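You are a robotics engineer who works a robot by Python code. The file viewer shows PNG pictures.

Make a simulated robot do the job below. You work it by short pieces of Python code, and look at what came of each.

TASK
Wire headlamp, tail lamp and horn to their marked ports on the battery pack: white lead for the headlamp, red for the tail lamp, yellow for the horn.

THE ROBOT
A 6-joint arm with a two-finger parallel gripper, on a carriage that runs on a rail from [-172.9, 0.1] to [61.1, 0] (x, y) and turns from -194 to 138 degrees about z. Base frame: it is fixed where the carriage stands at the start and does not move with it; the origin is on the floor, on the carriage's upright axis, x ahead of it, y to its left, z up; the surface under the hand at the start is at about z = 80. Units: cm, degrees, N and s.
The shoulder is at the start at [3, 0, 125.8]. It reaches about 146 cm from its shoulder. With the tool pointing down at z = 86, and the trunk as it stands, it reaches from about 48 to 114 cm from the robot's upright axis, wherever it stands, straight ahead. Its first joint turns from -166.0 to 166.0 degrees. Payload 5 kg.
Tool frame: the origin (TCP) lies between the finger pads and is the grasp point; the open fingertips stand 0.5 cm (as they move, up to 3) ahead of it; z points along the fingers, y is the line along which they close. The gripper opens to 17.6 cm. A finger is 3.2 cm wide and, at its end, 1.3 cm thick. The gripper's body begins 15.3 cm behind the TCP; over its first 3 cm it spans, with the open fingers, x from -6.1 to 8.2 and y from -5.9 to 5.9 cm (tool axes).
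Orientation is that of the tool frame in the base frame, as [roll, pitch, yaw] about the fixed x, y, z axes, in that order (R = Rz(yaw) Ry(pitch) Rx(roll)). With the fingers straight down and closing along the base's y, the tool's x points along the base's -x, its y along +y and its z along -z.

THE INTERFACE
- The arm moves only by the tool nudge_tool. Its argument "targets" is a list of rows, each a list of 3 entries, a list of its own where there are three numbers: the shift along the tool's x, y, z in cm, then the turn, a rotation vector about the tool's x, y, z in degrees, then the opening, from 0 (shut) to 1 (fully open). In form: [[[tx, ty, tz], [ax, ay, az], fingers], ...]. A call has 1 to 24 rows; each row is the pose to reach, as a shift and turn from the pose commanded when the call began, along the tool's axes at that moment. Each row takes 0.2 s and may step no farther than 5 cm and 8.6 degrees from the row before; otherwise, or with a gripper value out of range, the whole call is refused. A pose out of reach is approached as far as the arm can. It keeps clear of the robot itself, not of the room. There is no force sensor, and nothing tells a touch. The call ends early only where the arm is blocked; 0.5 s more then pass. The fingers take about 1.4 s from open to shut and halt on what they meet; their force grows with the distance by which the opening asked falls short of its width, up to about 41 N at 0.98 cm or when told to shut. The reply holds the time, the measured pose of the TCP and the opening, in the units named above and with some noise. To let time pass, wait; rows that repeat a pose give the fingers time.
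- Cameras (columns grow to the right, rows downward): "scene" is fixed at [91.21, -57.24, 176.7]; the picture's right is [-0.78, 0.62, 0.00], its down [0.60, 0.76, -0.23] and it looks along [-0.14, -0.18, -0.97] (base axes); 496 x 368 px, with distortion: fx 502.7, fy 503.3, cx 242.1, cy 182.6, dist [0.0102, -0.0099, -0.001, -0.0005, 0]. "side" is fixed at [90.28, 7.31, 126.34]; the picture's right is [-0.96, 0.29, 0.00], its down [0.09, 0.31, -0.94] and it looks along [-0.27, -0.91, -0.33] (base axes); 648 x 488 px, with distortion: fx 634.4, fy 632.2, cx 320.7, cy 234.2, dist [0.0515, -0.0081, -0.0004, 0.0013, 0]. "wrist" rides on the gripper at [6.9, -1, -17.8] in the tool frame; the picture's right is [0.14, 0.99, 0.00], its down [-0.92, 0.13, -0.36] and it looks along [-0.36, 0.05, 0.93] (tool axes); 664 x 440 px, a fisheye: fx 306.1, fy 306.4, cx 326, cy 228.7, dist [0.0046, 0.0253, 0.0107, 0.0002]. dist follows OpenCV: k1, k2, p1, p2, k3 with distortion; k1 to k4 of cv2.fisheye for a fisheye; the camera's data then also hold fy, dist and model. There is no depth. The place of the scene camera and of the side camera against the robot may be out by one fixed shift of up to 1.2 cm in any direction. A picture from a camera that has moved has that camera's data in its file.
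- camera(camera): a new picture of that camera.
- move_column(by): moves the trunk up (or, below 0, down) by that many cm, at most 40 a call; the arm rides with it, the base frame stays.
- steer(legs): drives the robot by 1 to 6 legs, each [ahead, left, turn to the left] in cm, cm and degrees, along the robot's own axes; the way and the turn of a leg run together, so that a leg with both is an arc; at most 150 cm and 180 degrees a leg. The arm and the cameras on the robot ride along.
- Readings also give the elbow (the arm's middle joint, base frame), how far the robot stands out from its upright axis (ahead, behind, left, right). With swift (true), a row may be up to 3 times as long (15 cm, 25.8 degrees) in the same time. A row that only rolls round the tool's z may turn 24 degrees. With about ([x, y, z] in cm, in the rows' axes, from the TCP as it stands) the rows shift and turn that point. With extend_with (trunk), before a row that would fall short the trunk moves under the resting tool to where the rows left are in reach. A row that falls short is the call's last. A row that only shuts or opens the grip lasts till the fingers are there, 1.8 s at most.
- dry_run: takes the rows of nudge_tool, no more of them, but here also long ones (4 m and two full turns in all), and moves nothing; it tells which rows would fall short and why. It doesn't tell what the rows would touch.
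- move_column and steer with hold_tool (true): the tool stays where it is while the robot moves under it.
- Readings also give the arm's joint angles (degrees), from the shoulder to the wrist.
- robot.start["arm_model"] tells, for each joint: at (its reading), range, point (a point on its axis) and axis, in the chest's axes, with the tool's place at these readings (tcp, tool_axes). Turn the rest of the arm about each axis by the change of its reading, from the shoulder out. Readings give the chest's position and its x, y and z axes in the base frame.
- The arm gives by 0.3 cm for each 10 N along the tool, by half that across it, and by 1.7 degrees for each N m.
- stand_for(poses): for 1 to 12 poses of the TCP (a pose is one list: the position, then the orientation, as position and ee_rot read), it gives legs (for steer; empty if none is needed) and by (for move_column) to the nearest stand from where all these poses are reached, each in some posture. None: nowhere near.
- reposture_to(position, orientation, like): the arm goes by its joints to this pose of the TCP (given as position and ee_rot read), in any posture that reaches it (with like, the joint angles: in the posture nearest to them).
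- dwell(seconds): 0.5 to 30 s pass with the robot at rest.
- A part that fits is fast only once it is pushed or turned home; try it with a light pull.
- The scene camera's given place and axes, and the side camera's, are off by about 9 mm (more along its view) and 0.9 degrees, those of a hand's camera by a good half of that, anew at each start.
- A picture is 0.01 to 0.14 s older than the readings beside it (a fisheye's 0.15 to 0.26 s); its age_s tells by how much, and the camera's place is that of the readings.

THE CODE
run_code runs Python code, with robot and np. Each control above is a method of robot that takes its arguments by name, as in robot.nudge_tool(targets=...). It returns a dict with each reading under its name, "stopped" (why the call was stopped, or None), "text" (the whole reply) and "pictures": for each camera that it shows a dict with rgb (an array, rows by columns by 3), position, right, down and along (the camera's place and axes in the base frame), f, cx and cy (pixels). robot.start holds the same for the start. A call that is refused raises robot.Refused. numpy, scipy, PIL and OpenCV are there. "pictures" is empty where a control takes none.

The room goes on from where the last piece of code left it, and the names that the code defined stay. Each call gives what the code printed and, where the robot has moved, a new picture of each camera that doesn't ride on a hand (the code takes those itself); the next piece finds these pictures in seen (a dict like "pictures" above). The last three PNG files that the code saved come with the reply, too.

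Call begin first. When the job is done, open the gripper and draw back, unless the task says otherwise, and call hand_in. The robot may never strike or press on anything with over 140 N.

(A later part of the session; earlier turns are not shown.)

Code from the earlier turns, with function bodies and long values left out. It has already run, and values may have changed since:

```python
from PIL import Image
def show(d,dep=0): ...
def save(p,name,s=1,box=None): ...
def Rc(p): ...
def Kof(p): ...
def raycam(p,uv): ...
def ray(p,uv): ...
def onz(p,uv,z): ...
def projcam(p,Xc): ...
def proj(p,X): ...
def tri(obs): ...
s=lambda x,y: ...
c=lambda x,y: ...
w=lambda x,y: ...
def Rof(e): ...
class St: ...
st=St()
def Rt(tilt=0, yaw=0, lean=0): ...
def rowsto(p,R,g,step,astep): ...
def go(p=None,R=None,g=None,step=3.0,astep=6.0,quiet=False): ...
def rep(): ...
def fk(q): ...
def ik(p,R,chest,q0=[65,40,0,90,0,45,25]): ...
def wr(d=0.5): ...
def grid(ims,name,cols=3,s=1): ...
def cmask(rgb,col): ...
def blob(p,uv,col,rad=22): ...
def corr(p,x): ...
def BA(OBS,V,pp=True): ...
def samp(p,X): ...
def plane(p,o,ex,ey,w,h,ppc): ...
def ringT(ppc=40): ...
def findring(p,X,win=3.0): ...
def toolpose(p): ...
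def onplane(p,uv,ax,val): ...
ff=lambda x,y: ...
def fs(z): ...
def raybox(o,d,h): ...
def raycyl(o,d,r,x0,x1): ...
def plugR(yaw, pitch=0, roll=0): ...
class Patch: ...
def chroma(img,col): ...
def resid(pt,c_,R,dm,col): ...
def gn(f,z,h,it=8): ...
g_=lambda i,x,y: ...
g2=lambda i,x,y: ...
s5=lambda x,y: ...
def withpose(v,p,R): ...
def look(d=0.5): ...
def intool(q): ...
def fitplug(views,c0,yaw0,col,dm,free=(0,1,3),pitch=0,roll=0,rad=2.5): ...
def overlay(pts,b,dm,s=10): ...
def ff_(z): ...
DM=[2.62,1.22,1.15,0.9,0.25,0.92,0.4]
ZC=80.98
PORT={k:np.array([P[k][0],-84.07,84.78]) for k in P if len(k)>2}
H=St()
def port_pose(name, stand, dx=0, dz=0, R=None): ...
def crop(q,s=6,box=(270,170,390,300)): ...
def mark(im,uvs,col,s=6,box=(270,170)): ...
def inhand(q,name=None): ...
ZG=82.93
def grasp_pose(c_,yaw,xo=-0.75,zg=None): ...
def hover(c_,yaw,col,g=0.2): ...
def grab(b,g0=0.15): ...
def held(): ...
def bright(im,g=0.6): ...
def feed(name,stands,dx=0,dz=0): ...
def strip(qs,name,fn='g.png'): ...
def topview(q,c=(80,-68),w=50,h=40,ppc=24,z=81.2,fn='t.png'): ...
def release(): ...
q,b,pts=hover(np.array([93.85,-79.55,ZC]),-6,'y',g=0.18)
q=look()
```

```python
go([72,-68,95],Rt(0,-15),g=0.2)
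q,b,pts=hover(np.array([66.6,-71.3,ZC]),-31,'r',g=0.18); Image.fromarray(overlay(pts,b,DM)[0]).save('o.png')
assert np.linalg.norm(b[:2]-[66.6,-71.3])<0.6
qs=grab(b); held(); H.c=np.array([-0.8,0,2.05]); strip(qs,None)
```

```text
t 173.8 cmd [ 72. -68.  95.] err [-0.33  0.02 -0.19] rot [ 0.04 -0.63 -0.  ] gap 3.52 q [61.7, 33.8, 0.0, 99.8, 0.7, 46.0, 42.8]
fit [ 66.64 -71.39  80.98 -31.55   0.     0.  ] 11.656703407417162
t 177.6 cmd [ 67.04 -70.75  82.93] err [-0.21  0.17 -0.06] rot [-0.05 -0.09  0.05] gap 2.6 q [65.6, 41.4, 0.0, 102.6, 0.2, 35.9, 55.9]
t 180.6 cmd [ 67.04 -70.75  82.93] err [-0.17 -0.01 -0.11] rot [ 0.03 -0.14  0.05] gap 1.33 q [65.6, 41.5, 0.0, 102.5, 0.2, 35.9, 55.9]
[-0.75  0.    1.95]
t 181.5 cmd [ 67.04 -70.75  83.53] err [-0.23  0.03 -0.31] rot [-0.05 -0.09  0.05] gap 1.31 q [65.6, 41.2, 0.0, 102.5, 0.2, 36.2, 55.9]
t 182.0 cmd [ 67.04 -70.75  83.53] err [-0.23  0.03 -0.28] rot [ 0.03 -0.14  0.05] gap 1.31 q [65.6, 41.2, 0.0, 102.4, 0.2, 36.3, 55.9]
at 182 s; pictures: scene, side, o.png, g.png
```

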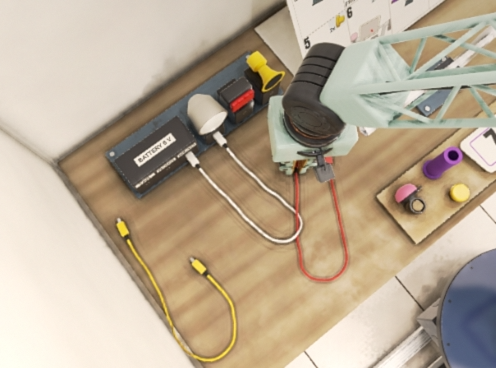

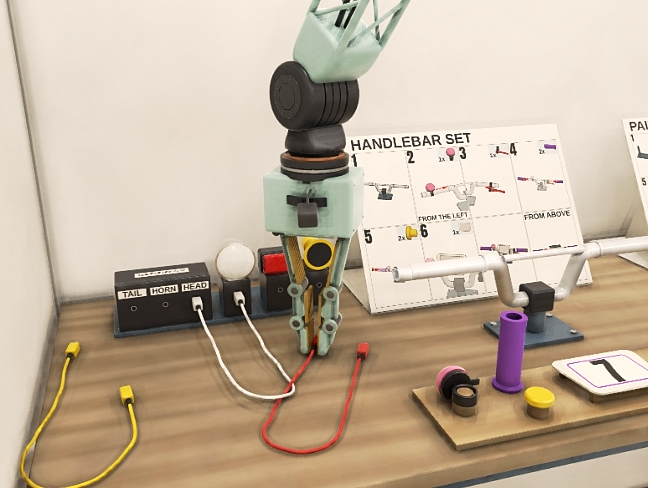

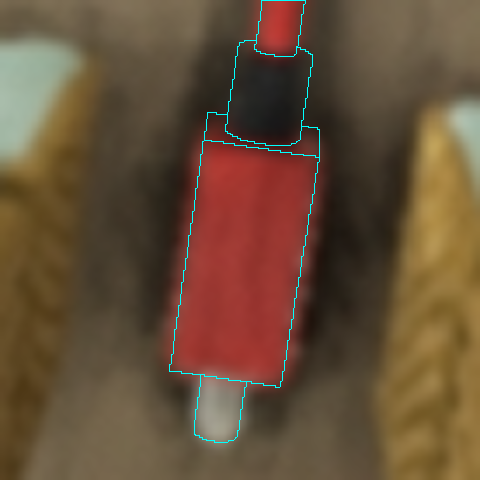

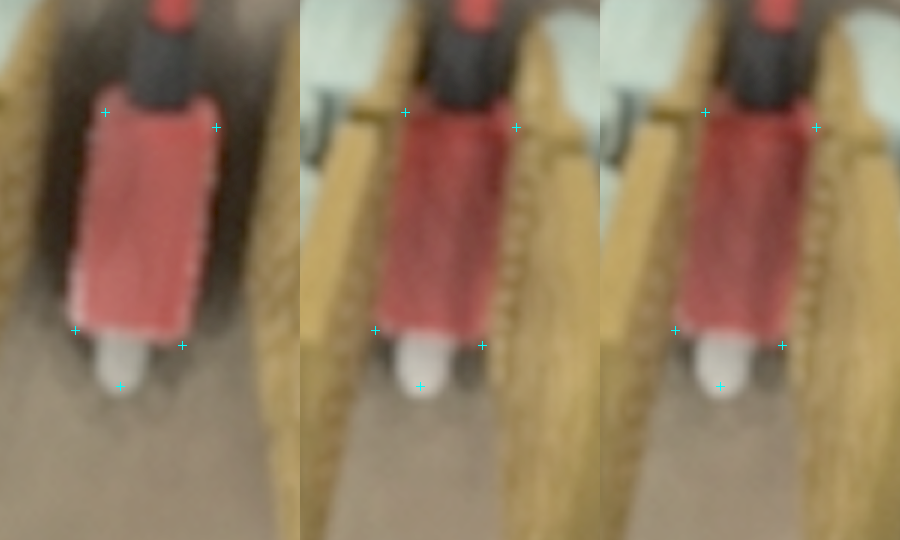

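```python
H.c=np.array([-0.76,0,2.05])
go([68,-70.5,90],step=0.8); held()
go([78,-72,90],Rt(0,10),step=1.0,astep=4); held()
go([86,-73,89.5],Rt(0,30),step=1.0,astep=4); held()
q=look(); save(q,'w.png',2); save(robot.camera(camera='side')['pictures']['side'],'s.png',3,(0,200,420,488))
```

```text
t 184.3 cmd [ 68.  -70.5  90. ] err [-0.31  0.02 -0.15] rot [-0.05 -0.09  0.05] gap 1.31 q [64.9, 37.2, 0.0, 100.6, 0.1, 42.2, 56.7]
t 187.0 cmd [ 78. -72.  90.] err [-0.19  0.08 -0.25] rot [-0.38 -0.17 -0.2 ] gap 1.32 q [59.1, 41.2, 0.0, 91.8, 0.0, 46.7, 21.2]
t 189.3 cmd [ 86.  -73.   89.5] err [-0.05 -0.05 -0.23] rot [-0.26 -0.15 -0.1 ] gap 1.32 q [55.0, 45.3, 0.0, 83.2, 0.1, 51.3, 5.0]
at 190 s; pictures: scene, side, w.png, s.png
```

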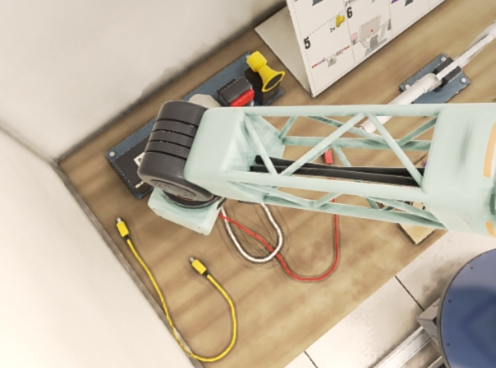

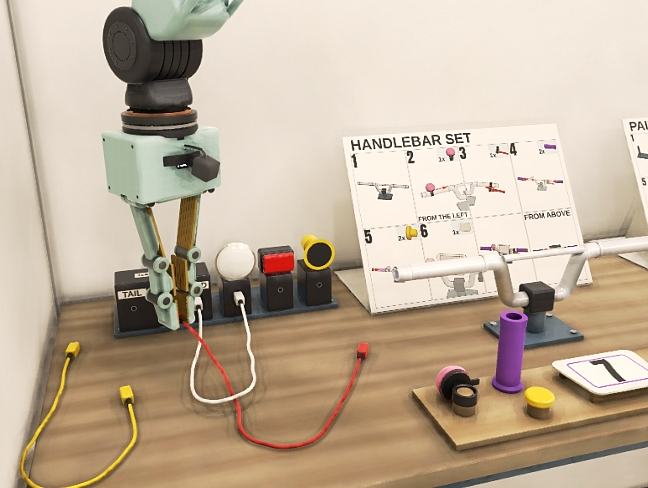

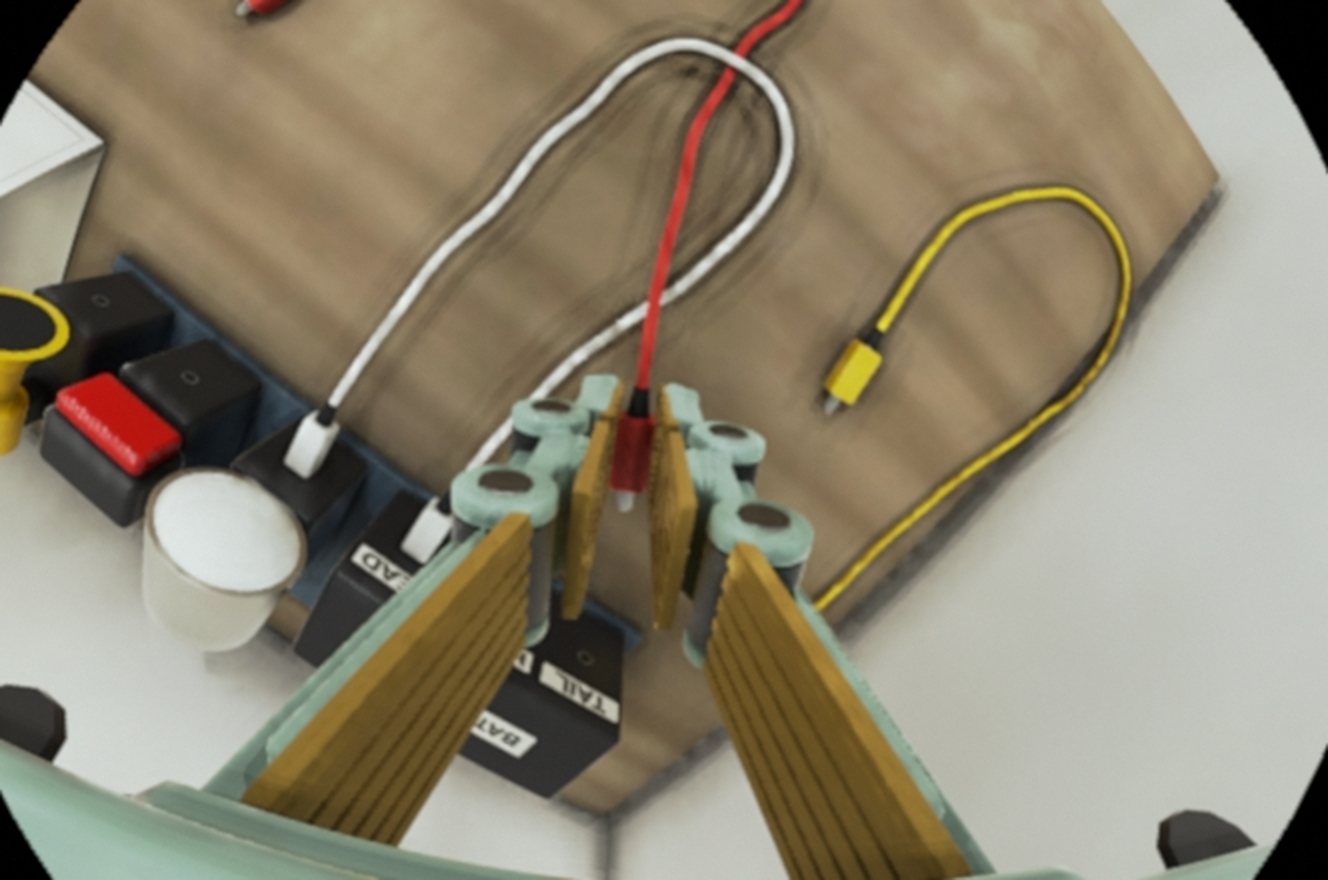

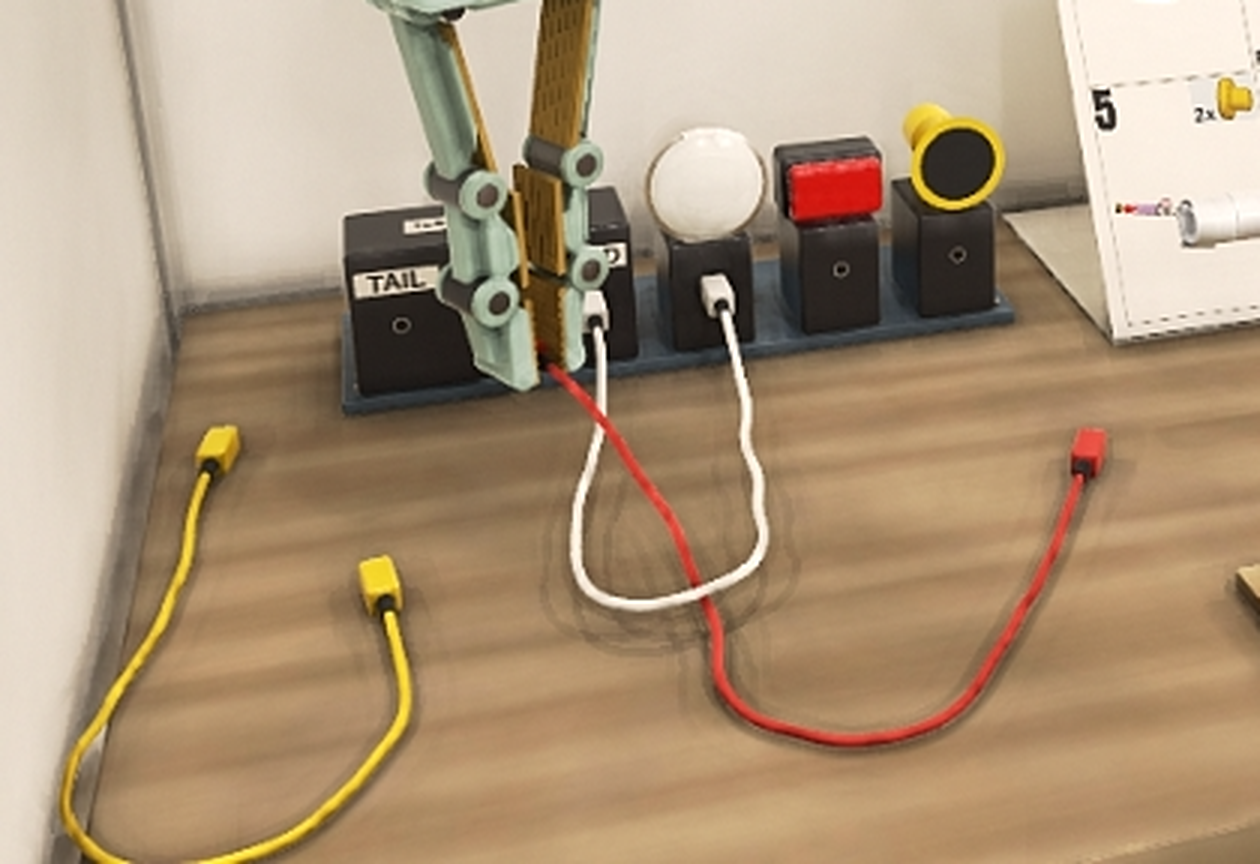

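```python
go([90.5,-75.5,88.5],Rt(0,15),step=1.0,astep=4); held()
p,R=port_pose('Btail',2.5); go(p,R,step=1.0,astep=4); held(); qa=look()
p,R=port_pose('Btail',0.6,-0.04,0.03); go(p,R,step=0.6); held(); qb=look()
strip([qs[2],qa,qb],'Btail')
for q in (qa,qb): print(findring(q,PORT['Btail'],2.2)[1:3])
```

```text
t 191.4 cmd [ 90.5 -75.5  88.5] err [-0.31 -0.03 -0.15] rot [-0.14 -0.24  0.  ] gap 1.28 q [53.7, 49.6, 0.0, 75.0, 0.2, 55.2, 21.1]
t 192.6 cmd [ 91.6  -78.6   86.83] err [-0.25 -0.06 -0.3 ] rot [-0.4 -0.2  0. ] gap 1.28 q [54.2, 53.0, 0.0, 69.3, -0.1, 57.3, 36.0]
t 194.2 cmd [ 91.56 -80.5   86.86] err [-0.25  0.09 -0.17] rot [ 0.  -0.1  0.1] gap 1.28 q [54.9, 54.5, 0.0, 66.0, 0.0, 59.3, 35.1]
(0.7685660719871521, array([ 91.52, -84.07,  84.86]))
(0.7832443118095398, array([ 91.57, -84.07,  84.91]))
at 195 s; pictures: scene, side, g.png
```

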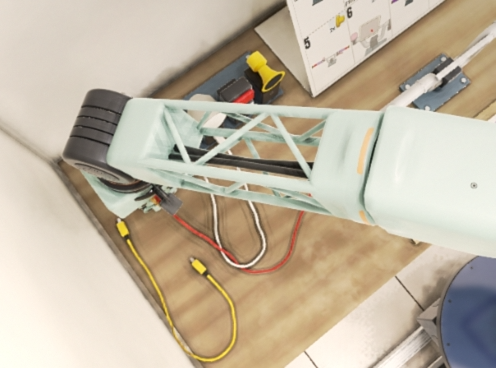

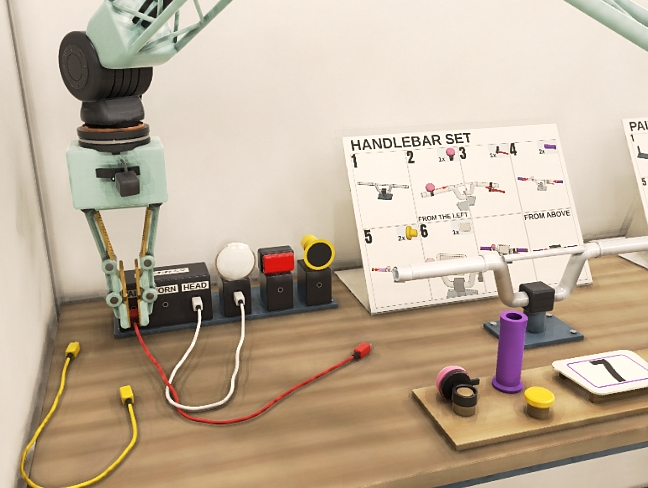

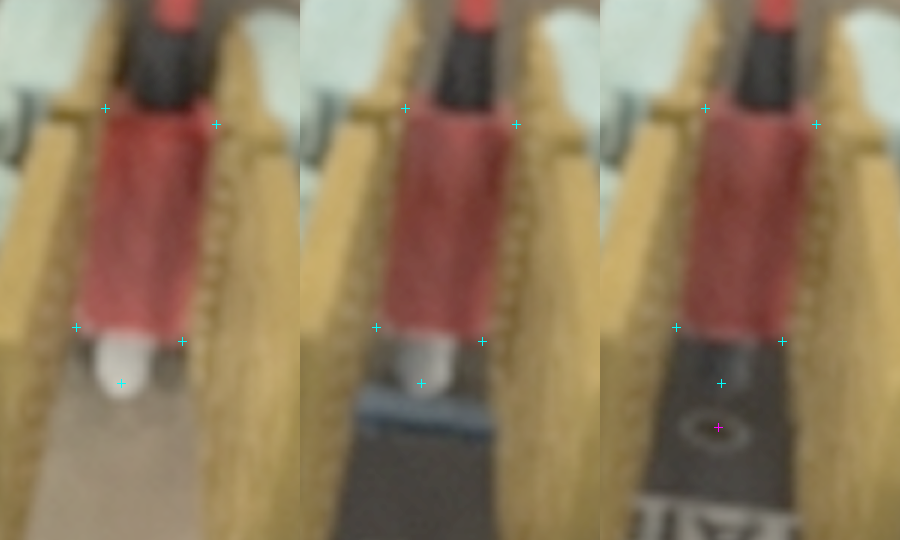

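```python
qs=feed('Btail',[0.25,0,-0.25,-0.5],dx=-0.13,dz=0.03); strip(qs,'Btail')
```

```text
0.25 err [-0.13 -0.04 -0.14] [-0.23 -0.02 -0.2 ] [179.9, 0.1, 90.1] 1.28
0 err [-0.12  0.02 -0.32] [ 0.05 -0.01 -0.18] [179.9, 0.0, 90.1] 1.28
-0.25 err [-0.17  0.05 -0.23] [-0.17  0.11 -0.2 ] [179.6, -0.1, 90.1] 1.28
-0.5 err [-0.09  0.16 -0.33] [-0.19  0.09 -0.09] [179.7, -0.3, 90.0] 1.28
at 200 s; pictures: scene, side, g.png
```

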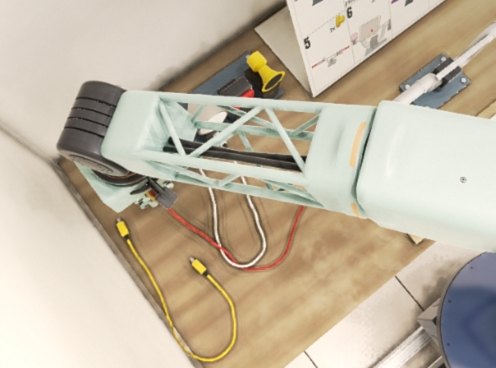

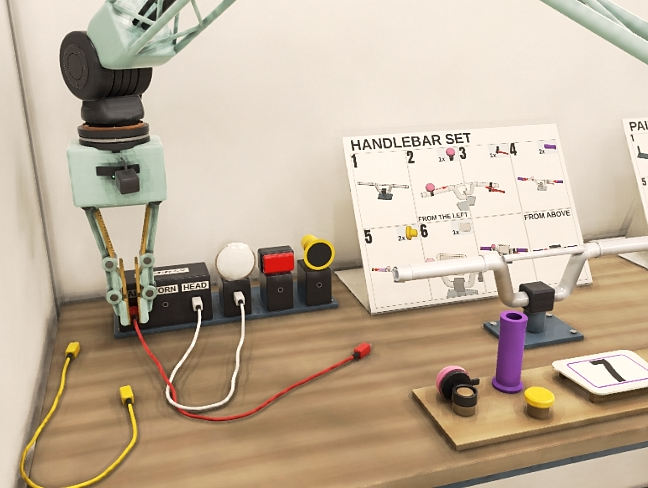

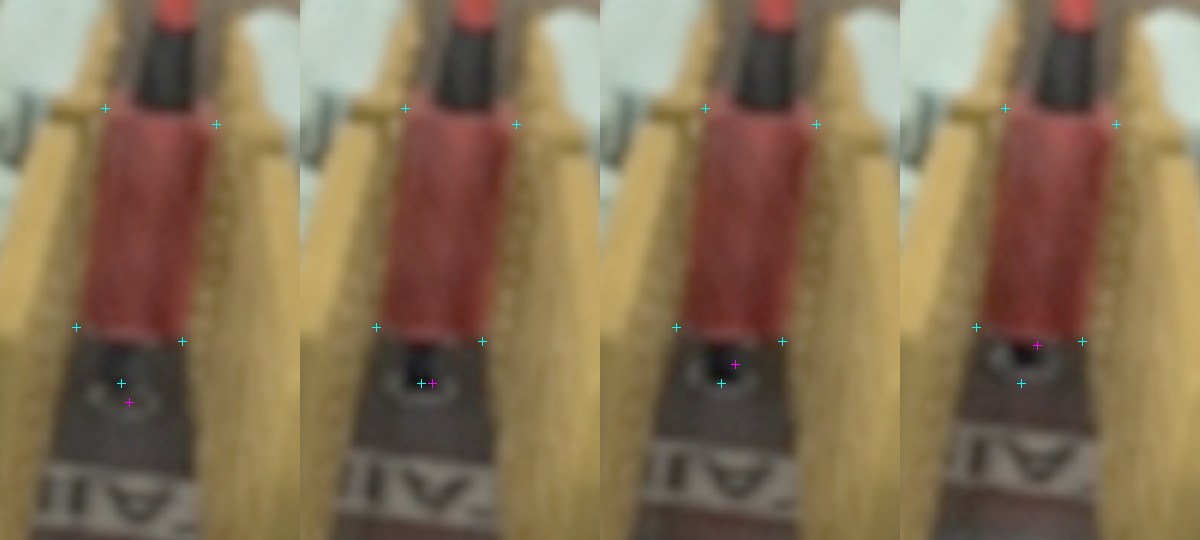

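```python
qs=feed('Btail',[-0.9,-1.15,-1.35,-0.8,-1.25,-0.98],dx=-0.13,dz=0.03); strip(qs,'Btail')
```

```text
-0.9 err [-0.28  0.08 -0.14] [-0.1   0.21 -0.26] [179.9, -0.3, 90.0] 1.28
-1.15 err [-0.06  0.31 -0.09] [-0.19  0.2  -0.24] [179.9, -0.3, 90.0] 1.28
-1.35 err [-0.06  0.51 -0.09] [-0.19  0.39 -0.24] [179.9, -0.3, 89.9] 1.28
-0.8 err [-0.07 -0.02 -0.11] [-0.08 -0.09 -0.11] [179.6, 0.2, 90.0] 1.28
-1.25 err [-0.06  0.41 -0.09] [-0.11  0.25 -0.2 ] [179.9, -0.3, 90.1] 1.28
-0.98 err [-0.07  0.15 -0.1 ] [-0.08  0.08 -0.22] [179.8, 0.0, 90.0] 1.28
at 207 s; pictures: scene, side, g.png
```

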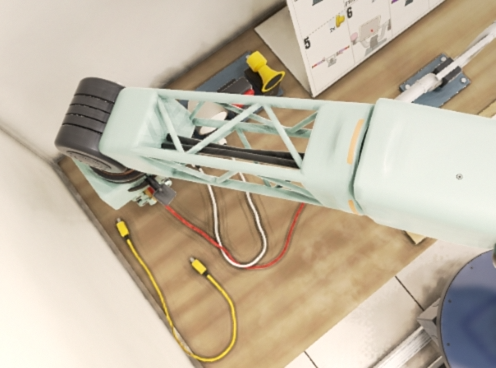

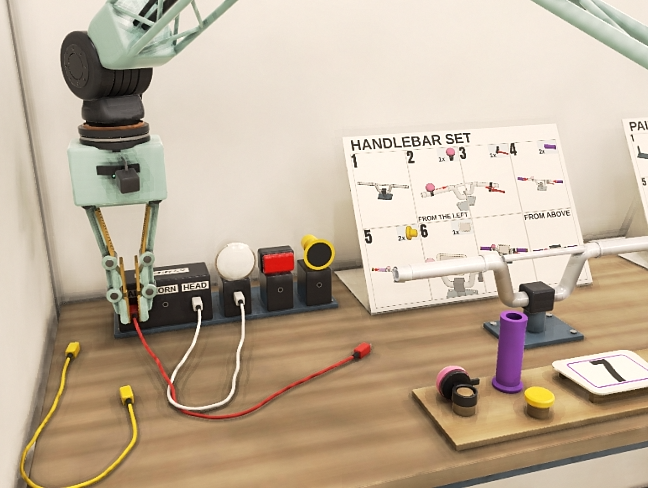

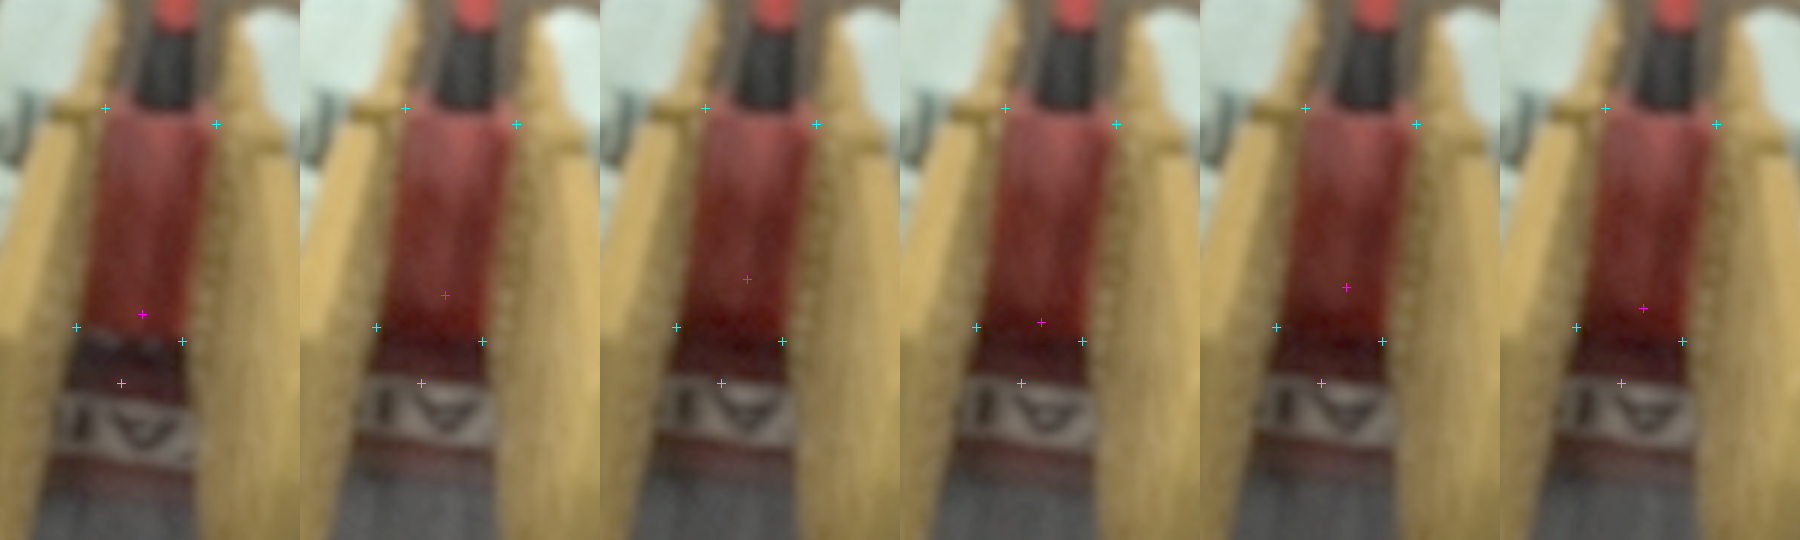

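```python
release()
go([72,-68,97],Rt(0),g=0.6); qA=look(); topview(qA,(76,-66),50,44)
go([68,-68,97],Rt(0,-55),g=0.5); qB=look(); save(qB,'w.png',2)
b,e,pts=fitplug([qA,qB],np.array([61.2,-67.8,ZC]),-55,'r',DM); print(b,e); grid(overlay(pts,b,DM),'o.png',2)
```

```text
t 211.1 cmd [ 91.47 -78.58  93.86] err [-0.17 -0.13 -0.23] rot [-0.3 -0.3  0. ] gap 2.74 q [54.3, 49.9, 0.0, 67.0, 0.0, 62.6, 35.6]
t 213.2 cmd [ 72. -68.  97.] err [-0.24  0.09 -0.18] rot [-0.3 -0.3  0.1] gap 10.57 q [61.4, 32.8, 0.0, 98.9, 0.2, 47.8, 28.4]
t 216.3 cmd [ 68. -68.  97.] err [-0.23  0.06 -0.3 ] rot [ 0.03 -0.22 -0.1 ] gap 8.76 q [64.1, 31.8, 0.0, 100.9, 0.2, 47.3, 80.9]
[ 61.07 -68.13  80.98 -57.74   0.     0.  ] 10.53960501726003
at 217 s; pictures: scene, side, t.png, w.png, o.png
```

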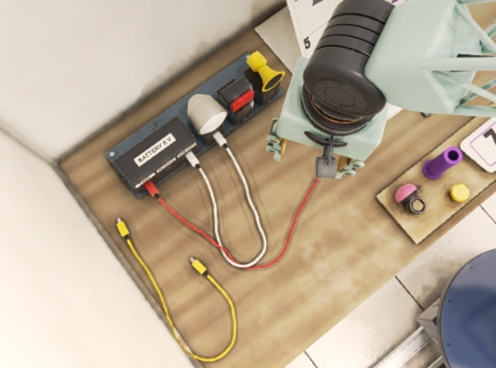

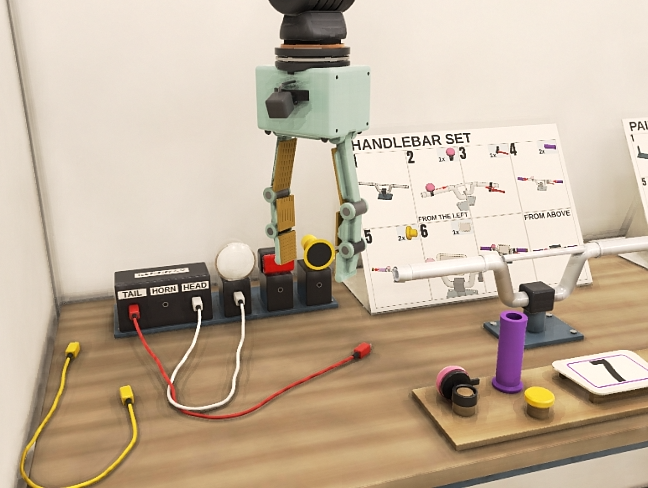

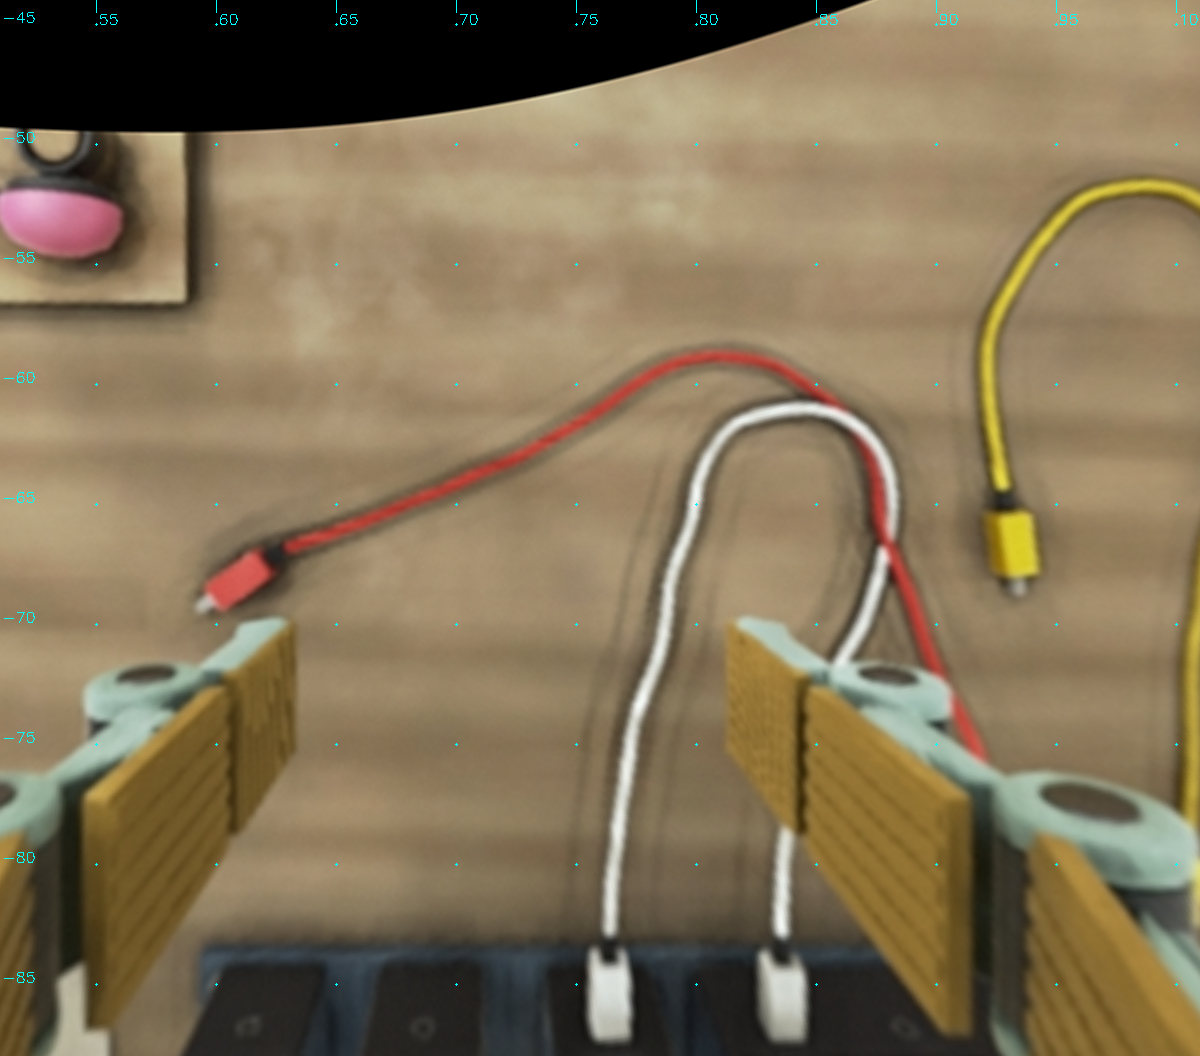

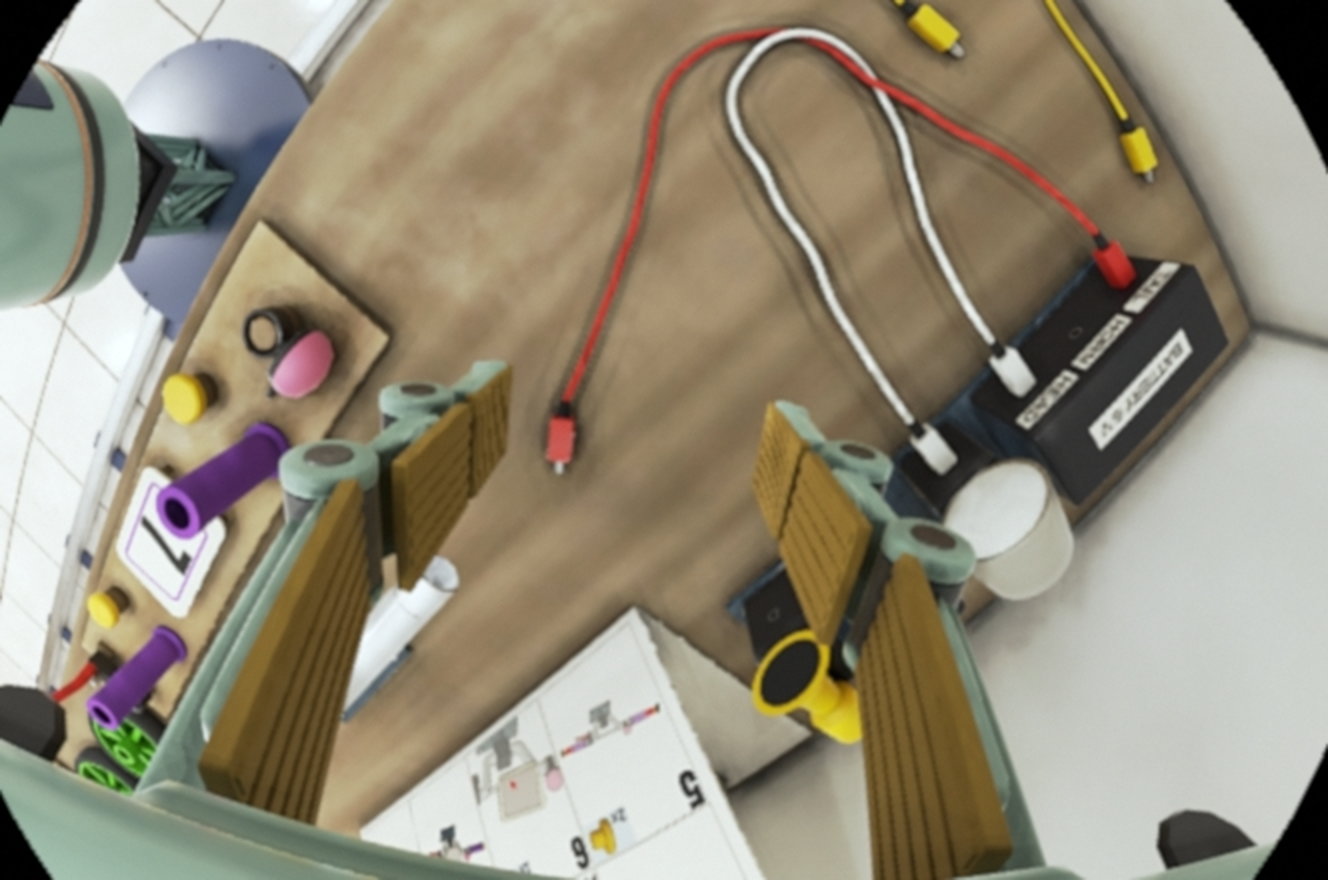

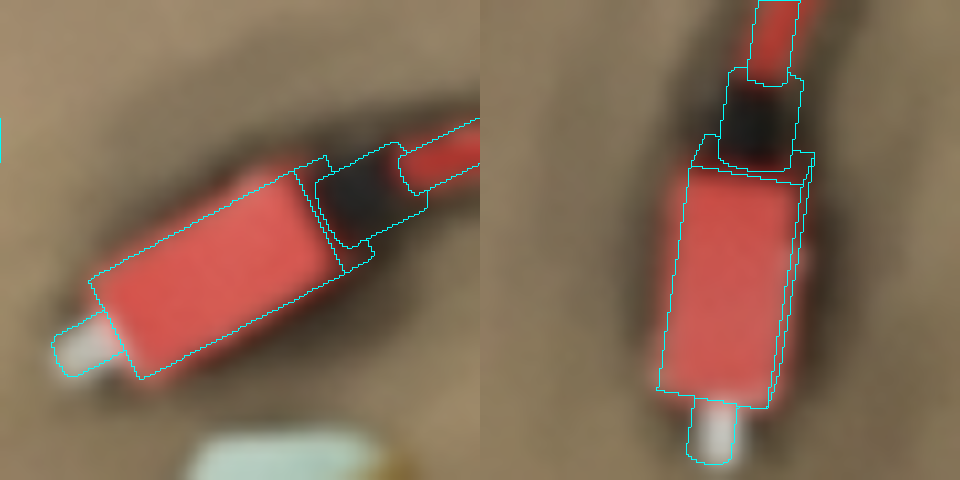

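```python
E,e=tri([(qA,(259/2,337/2)),(qB,(442/2,574/2)),g_(0,24,123),g_(6,36,953),g2(10,680,143),g_(7,843,1238)]); print(E,e)
p,R=grasp_pose(b[:3],b[3]); print(R.T@(E+[0,1.15,0]-p))
print('poster corner',*tri([(qB,(635/2,607/2)),g_(0,129,184),g_(2,1545,283),g_(3,70,487),g_(6,152,1050),g2(10,839,174)]))
go([64,-67,97],R,g=0.16)
go(p+[1.0,0.6,7],R,step=1.5); go(p+[0,0,5.5],step=0.7); q=look(); save(q,'w.png',2)
save(robot.camera(camera='side')['pictures']['side'],'s.png',4,(280,180,480,400))
```

```text
[ 56.48 -66.78  92.62] [0.34, 0.21, 0.23, 0.12, 0.09, 0.33]
[-3.3  -4.56 -9.69]
poster corner [ 54.87 -79.68  80.36] [0.06, 0.02, 0.16, 0.1, 0.16, 0.03]
t 217.6 cmd [ 64. -67.  97.] err [-0.32 -0.01 -0.19] rot [-0.29 -0.66  0.14] gap 2.83 q [66.8, 29.8, 0.0, 105.0, 0.8, 44.7, 80.2]
t 219.0 cmd [ 62.7  -67.12  89.93] err [-0.23  0.02 -0.17] rot [ 0.05 -0.44  0.24] gap 2.83 q [67.7, 33.9, 0.0, 107.9, 0.6, 38.0, 79.4]
t 220.0 cmd [ 61.7  -67.72  88.43] err [-0.15  0.08 -0.23] rot [-0.04 -0.5   0.24] gap 2.83 q [68.6, 35.0, 0.0, 108.2, 0.6, 36.6, 78.5]
at 220 s; pictures: scene, side, w.png, s.png
```

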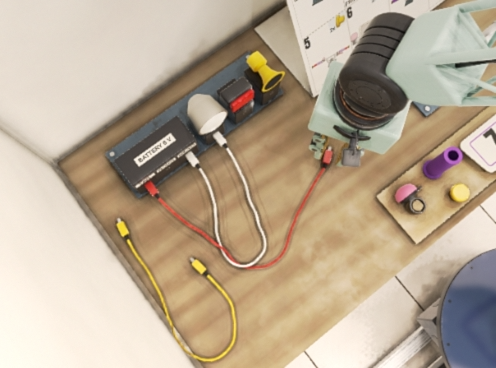

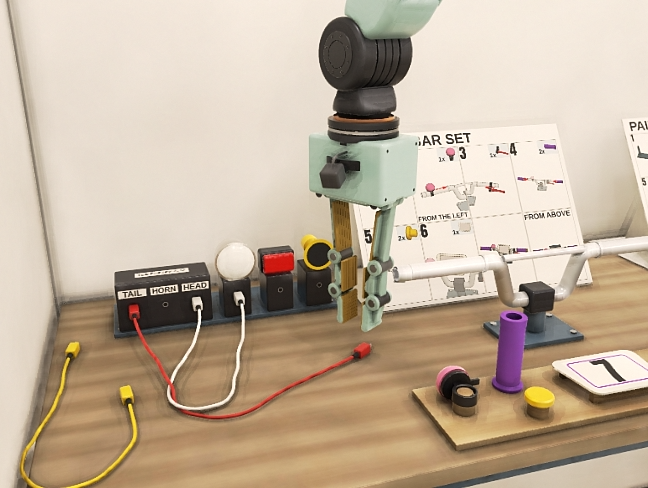

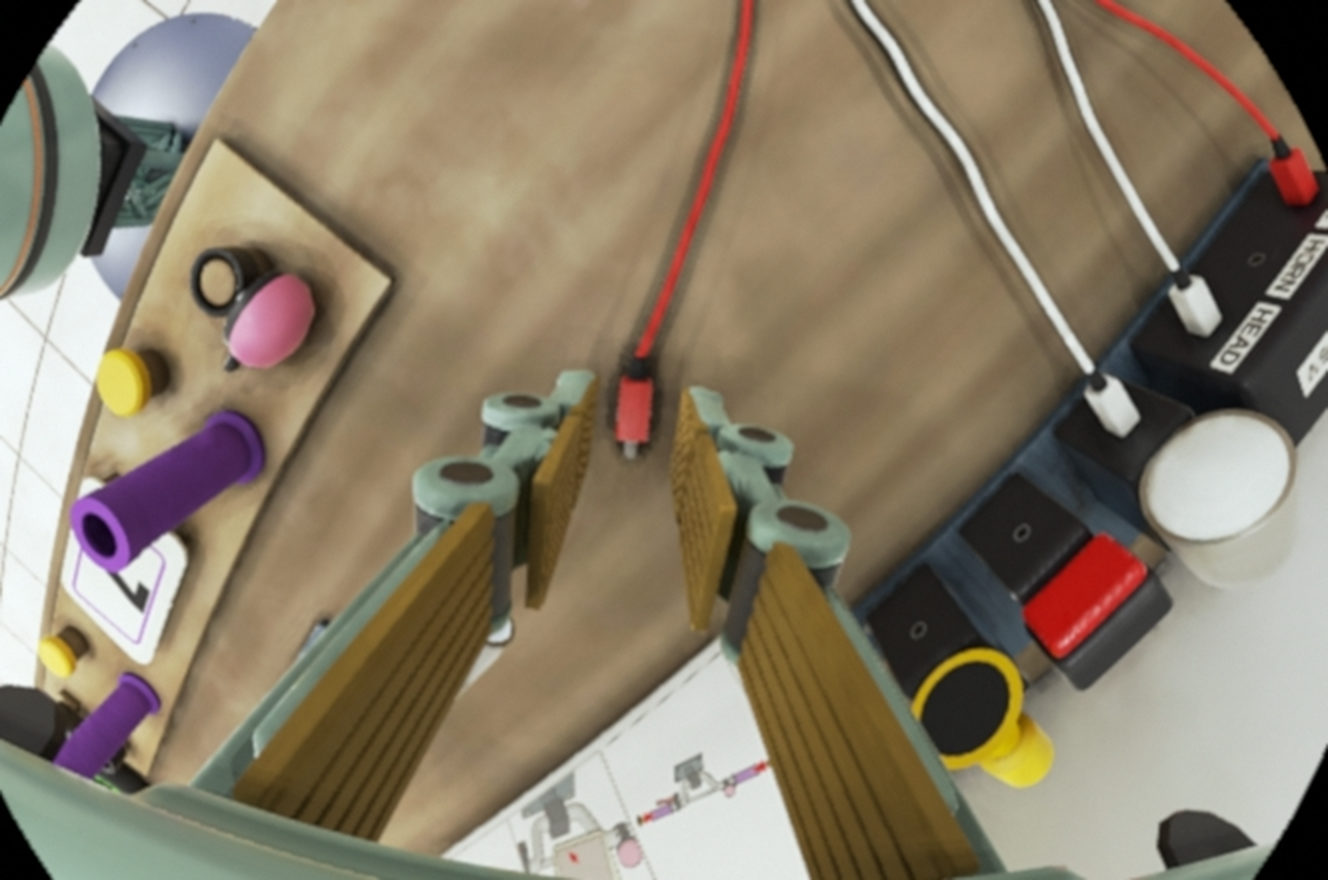

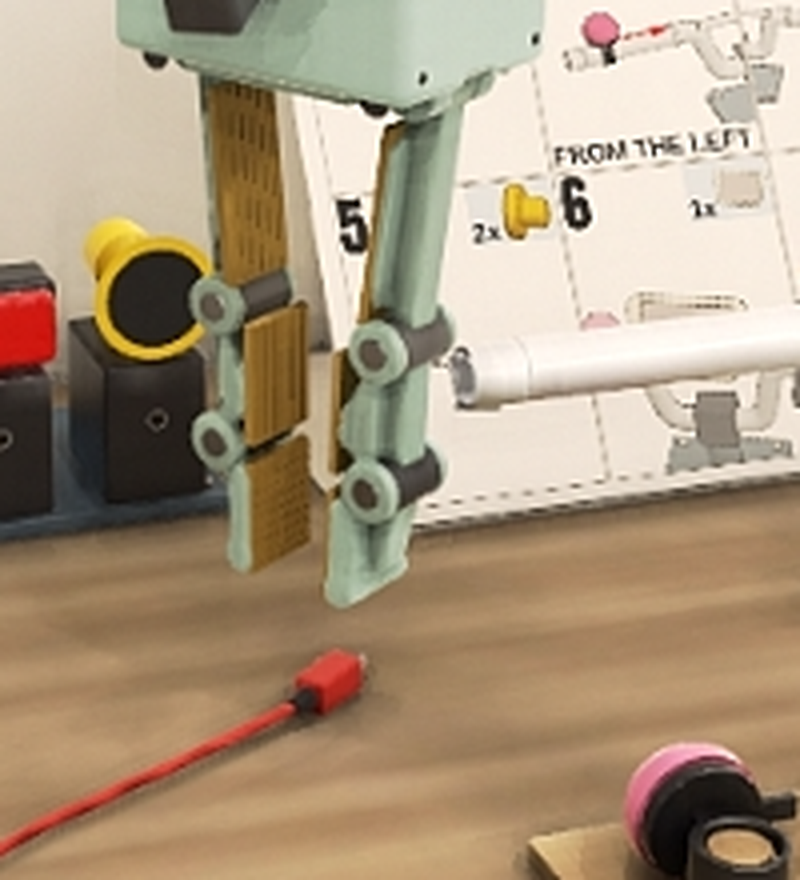

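```python
go(p+[0,0,2.5],step=0.7); q=look(); b,e,pts=fitplug([q],b[:3],b[3],'r',DM); print(b,e); Image.fromarray(overlay(pts,b,DM)[0]).save('o.png')
p,R=grasp_pose(b[:3],b[3]); cl=R.T@(E+[0,1.15,0]-p); print(cl); assert cl[0]<-2.7
qs=grab(b,0.14); held(); H.c=np.array([-0.78,0,2.05]); strip(qs,None)
```

```text
t 221.8 cmd [ 61.7  -67.72  85.43] err [-0.19  0.13 -0.29] rot [ 0.05 -0.44  0.24] gap 2.83 q [68.5, 37.0, 0.0, 109.0, 0.5, 33.8, 78.6]
[ 60.98 -68.16  80.98 -56.98   0.     0.  ] 14.601091567909565
[-3.14 -4.58 -9.69]
t 223.8 cmd [ 61.6  -67.75  82.93] err [-0.13  0.1  -0.06] rot [ 0.11 -0.17 -0.12] gap 2.43 q [68.6, 38.7, 0.0, 109.4, 0.4, 31.8, 78.1]
t 226.8 cmd [ 61.6  -67.75  82.93] err [-0.2   0.03 -0.11] rot [ 0.11 -0.17  0.08] gap 1.32 q [68.6, 38.8, 0.0, 109.4, 0.3, 31.8, 78.3]
[-0.75  0.    1.95]
t 227.7 cmd [ 61.6  -67.75  83.53] err [-0.38 -0.01 -0.34] rot [ 0.03 -0.22  0.08] gap 1.32 q [68.6, 38.4, 0.0, 109.4, 0.3, 32.2, 78.3]
t 228.2 cmd [ 61.6  -67.75  83.53] err [-0.37 -0.01 -0.3 ] rot [ 0.03 -0.22  0.08] gap 1.32 q [68.6, 38.4, 0.0, 109.3, 0.3, 32.2, 78.3]
at 228 s; pictures: scene, side, o.png, g.png
```

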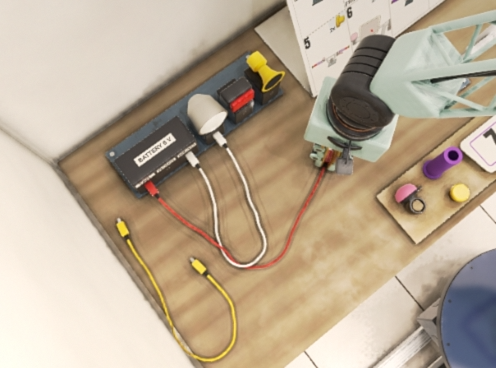

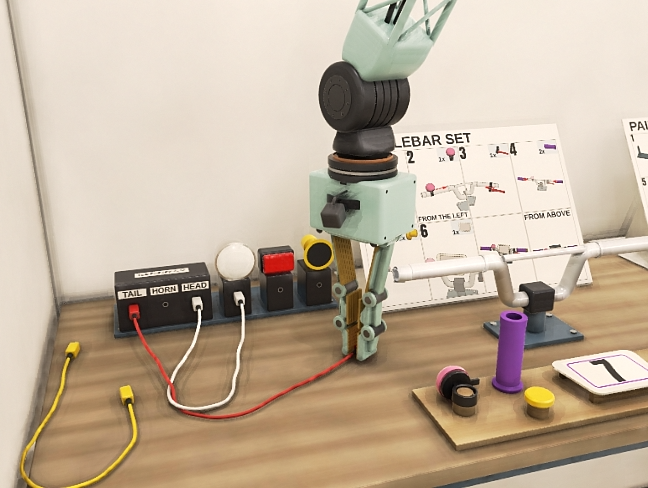

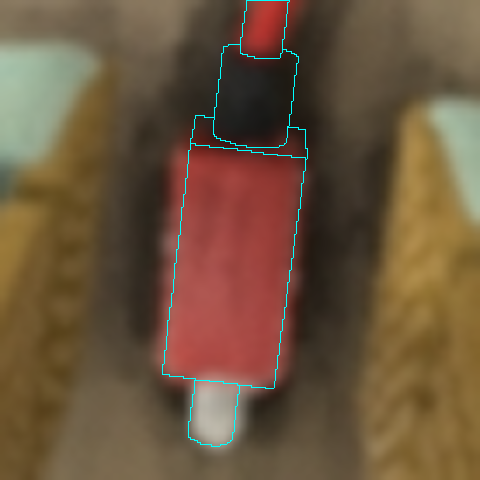

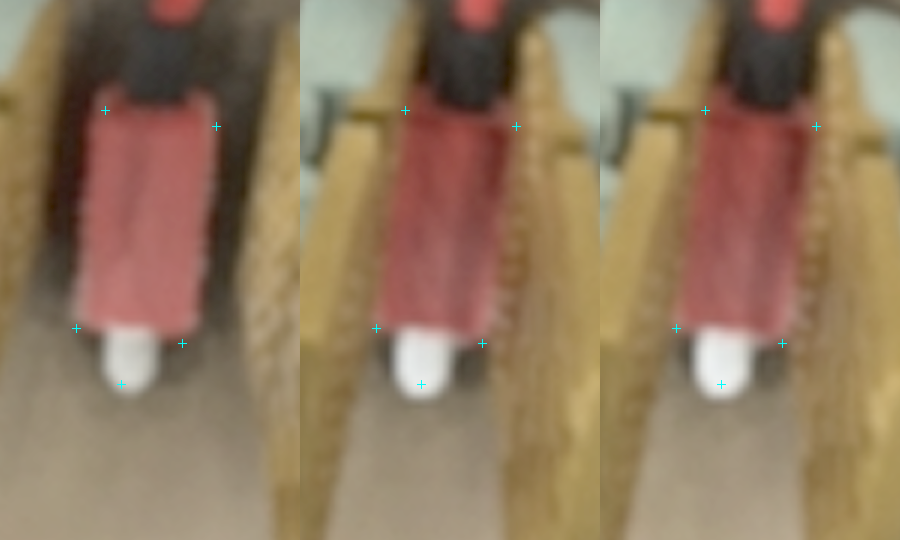

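```python
H.c=np.array([-0.76,0,2.05])
go([65,-68.5,85.5],step=0.8); held()
go([68,-74,86.8],Rt(0,-25),step=1.0,astep=4); held()
p,R=port_pose('Dtail',2.5); go(p,R,step=0.8,astep=4); held(); qa=look()
p,R=port_pose('Dtail',0.6,-0.04,0.03); go(p,R,step=0.6); held(); qb=look()
strip([qs[2],qa,qb],'Dtail')
for q in (qa,qb): print(findring(q,PORT['Dtail'],2.2)[1:3])
print(PORT['Dtail'])
```

```text
t 229.7 cmd [ 65.  -68.5  85.5] err [-0.14  0.   -0.07] rot [ 0.05 -0.08  0.08] gap 1.28 q [66.2, 38.2, 0.0, 106.1, 0.1, 35.7, 80.7]
t 231.7 cmd [ 68.  -74.   86.8] err [-0.11 -0.06 -0.24] rot [-0.13 -0.05 -0.1 ] gap 1.31 q [65.9, 41.2, 0.0, 96.8, 0.0, 41.9, 49.2]
t 233.6 cmd [ 69.05 -78.6   86.83] err [-0.25  0.12 -0.21] rot [-0.2 -0.2 -0.4] gap 1.31 q [66.5, 44.2, 0.0, 89.7, 0.1, 45.8, 23.8]
t 235.4 cmd [ 69.01 -80.5   86.86] err [-0.17  0.14 -0.2 ] rot [-0.1 -0.1  0. ] gap 1.31 q [67.0, 45.5, 0.0, 86.7, 0.0, 47.7, 23.0]
(0.8047354817390442, array([ 69.05, -84.07,  84.91]))
(0.6940178275108337, array([ 69.  , -84.07,  85.  ]))
[ 69.05 -84.07  84.78]
at 236 s; pictures: scene, side, g.png
```

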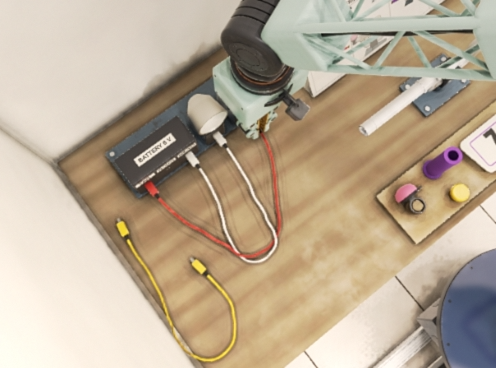

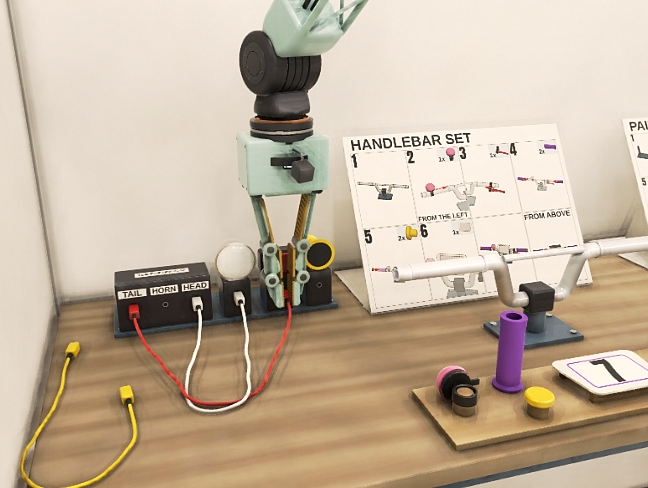

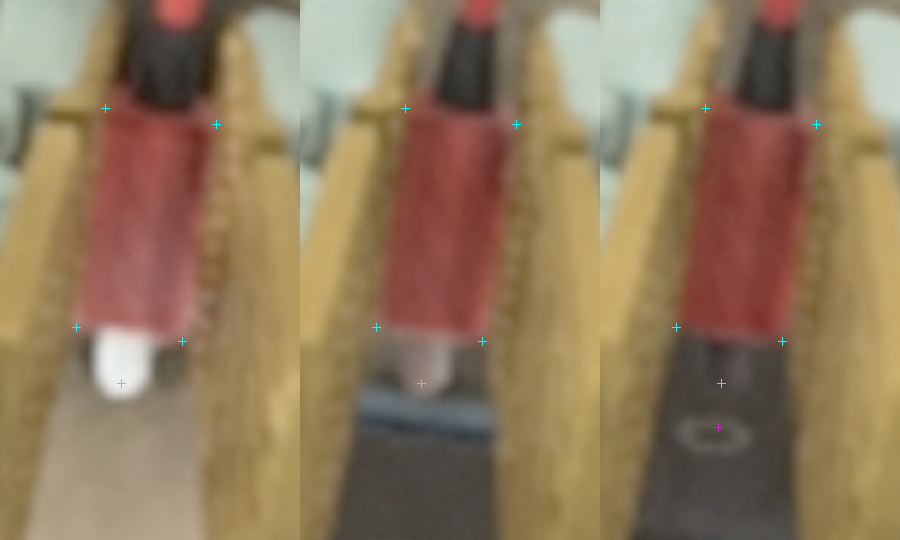

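```python
qs=feed('Dtail',[0.25,0,-0.25,-0.5],dx=-0.09,dz=0.04); strip(qs,'Dtail')
```

```text
0.25 err [-0.15  0.04 -0.22] [-0.17  0.05 -0.19] [179.9, 0.1, 90.0] 1.31
0 err [-0.02  0.1  -0.42] [-0.17  0.22 -0.18] [179.9, 0.1, 90.0] 1.29
-0.25 err [ 0.   -0.02 -0.32] [-0.05  0.07 -0.36] [179.9, 0.0, 90.1] 1.29
-0.5 err [-0.08  0.17 -0.36] [-0.02  0.16 -0.27] [179.9, -0.1, 90.1] 1.29
at 241 s; pictures: scene, side, g.png
```

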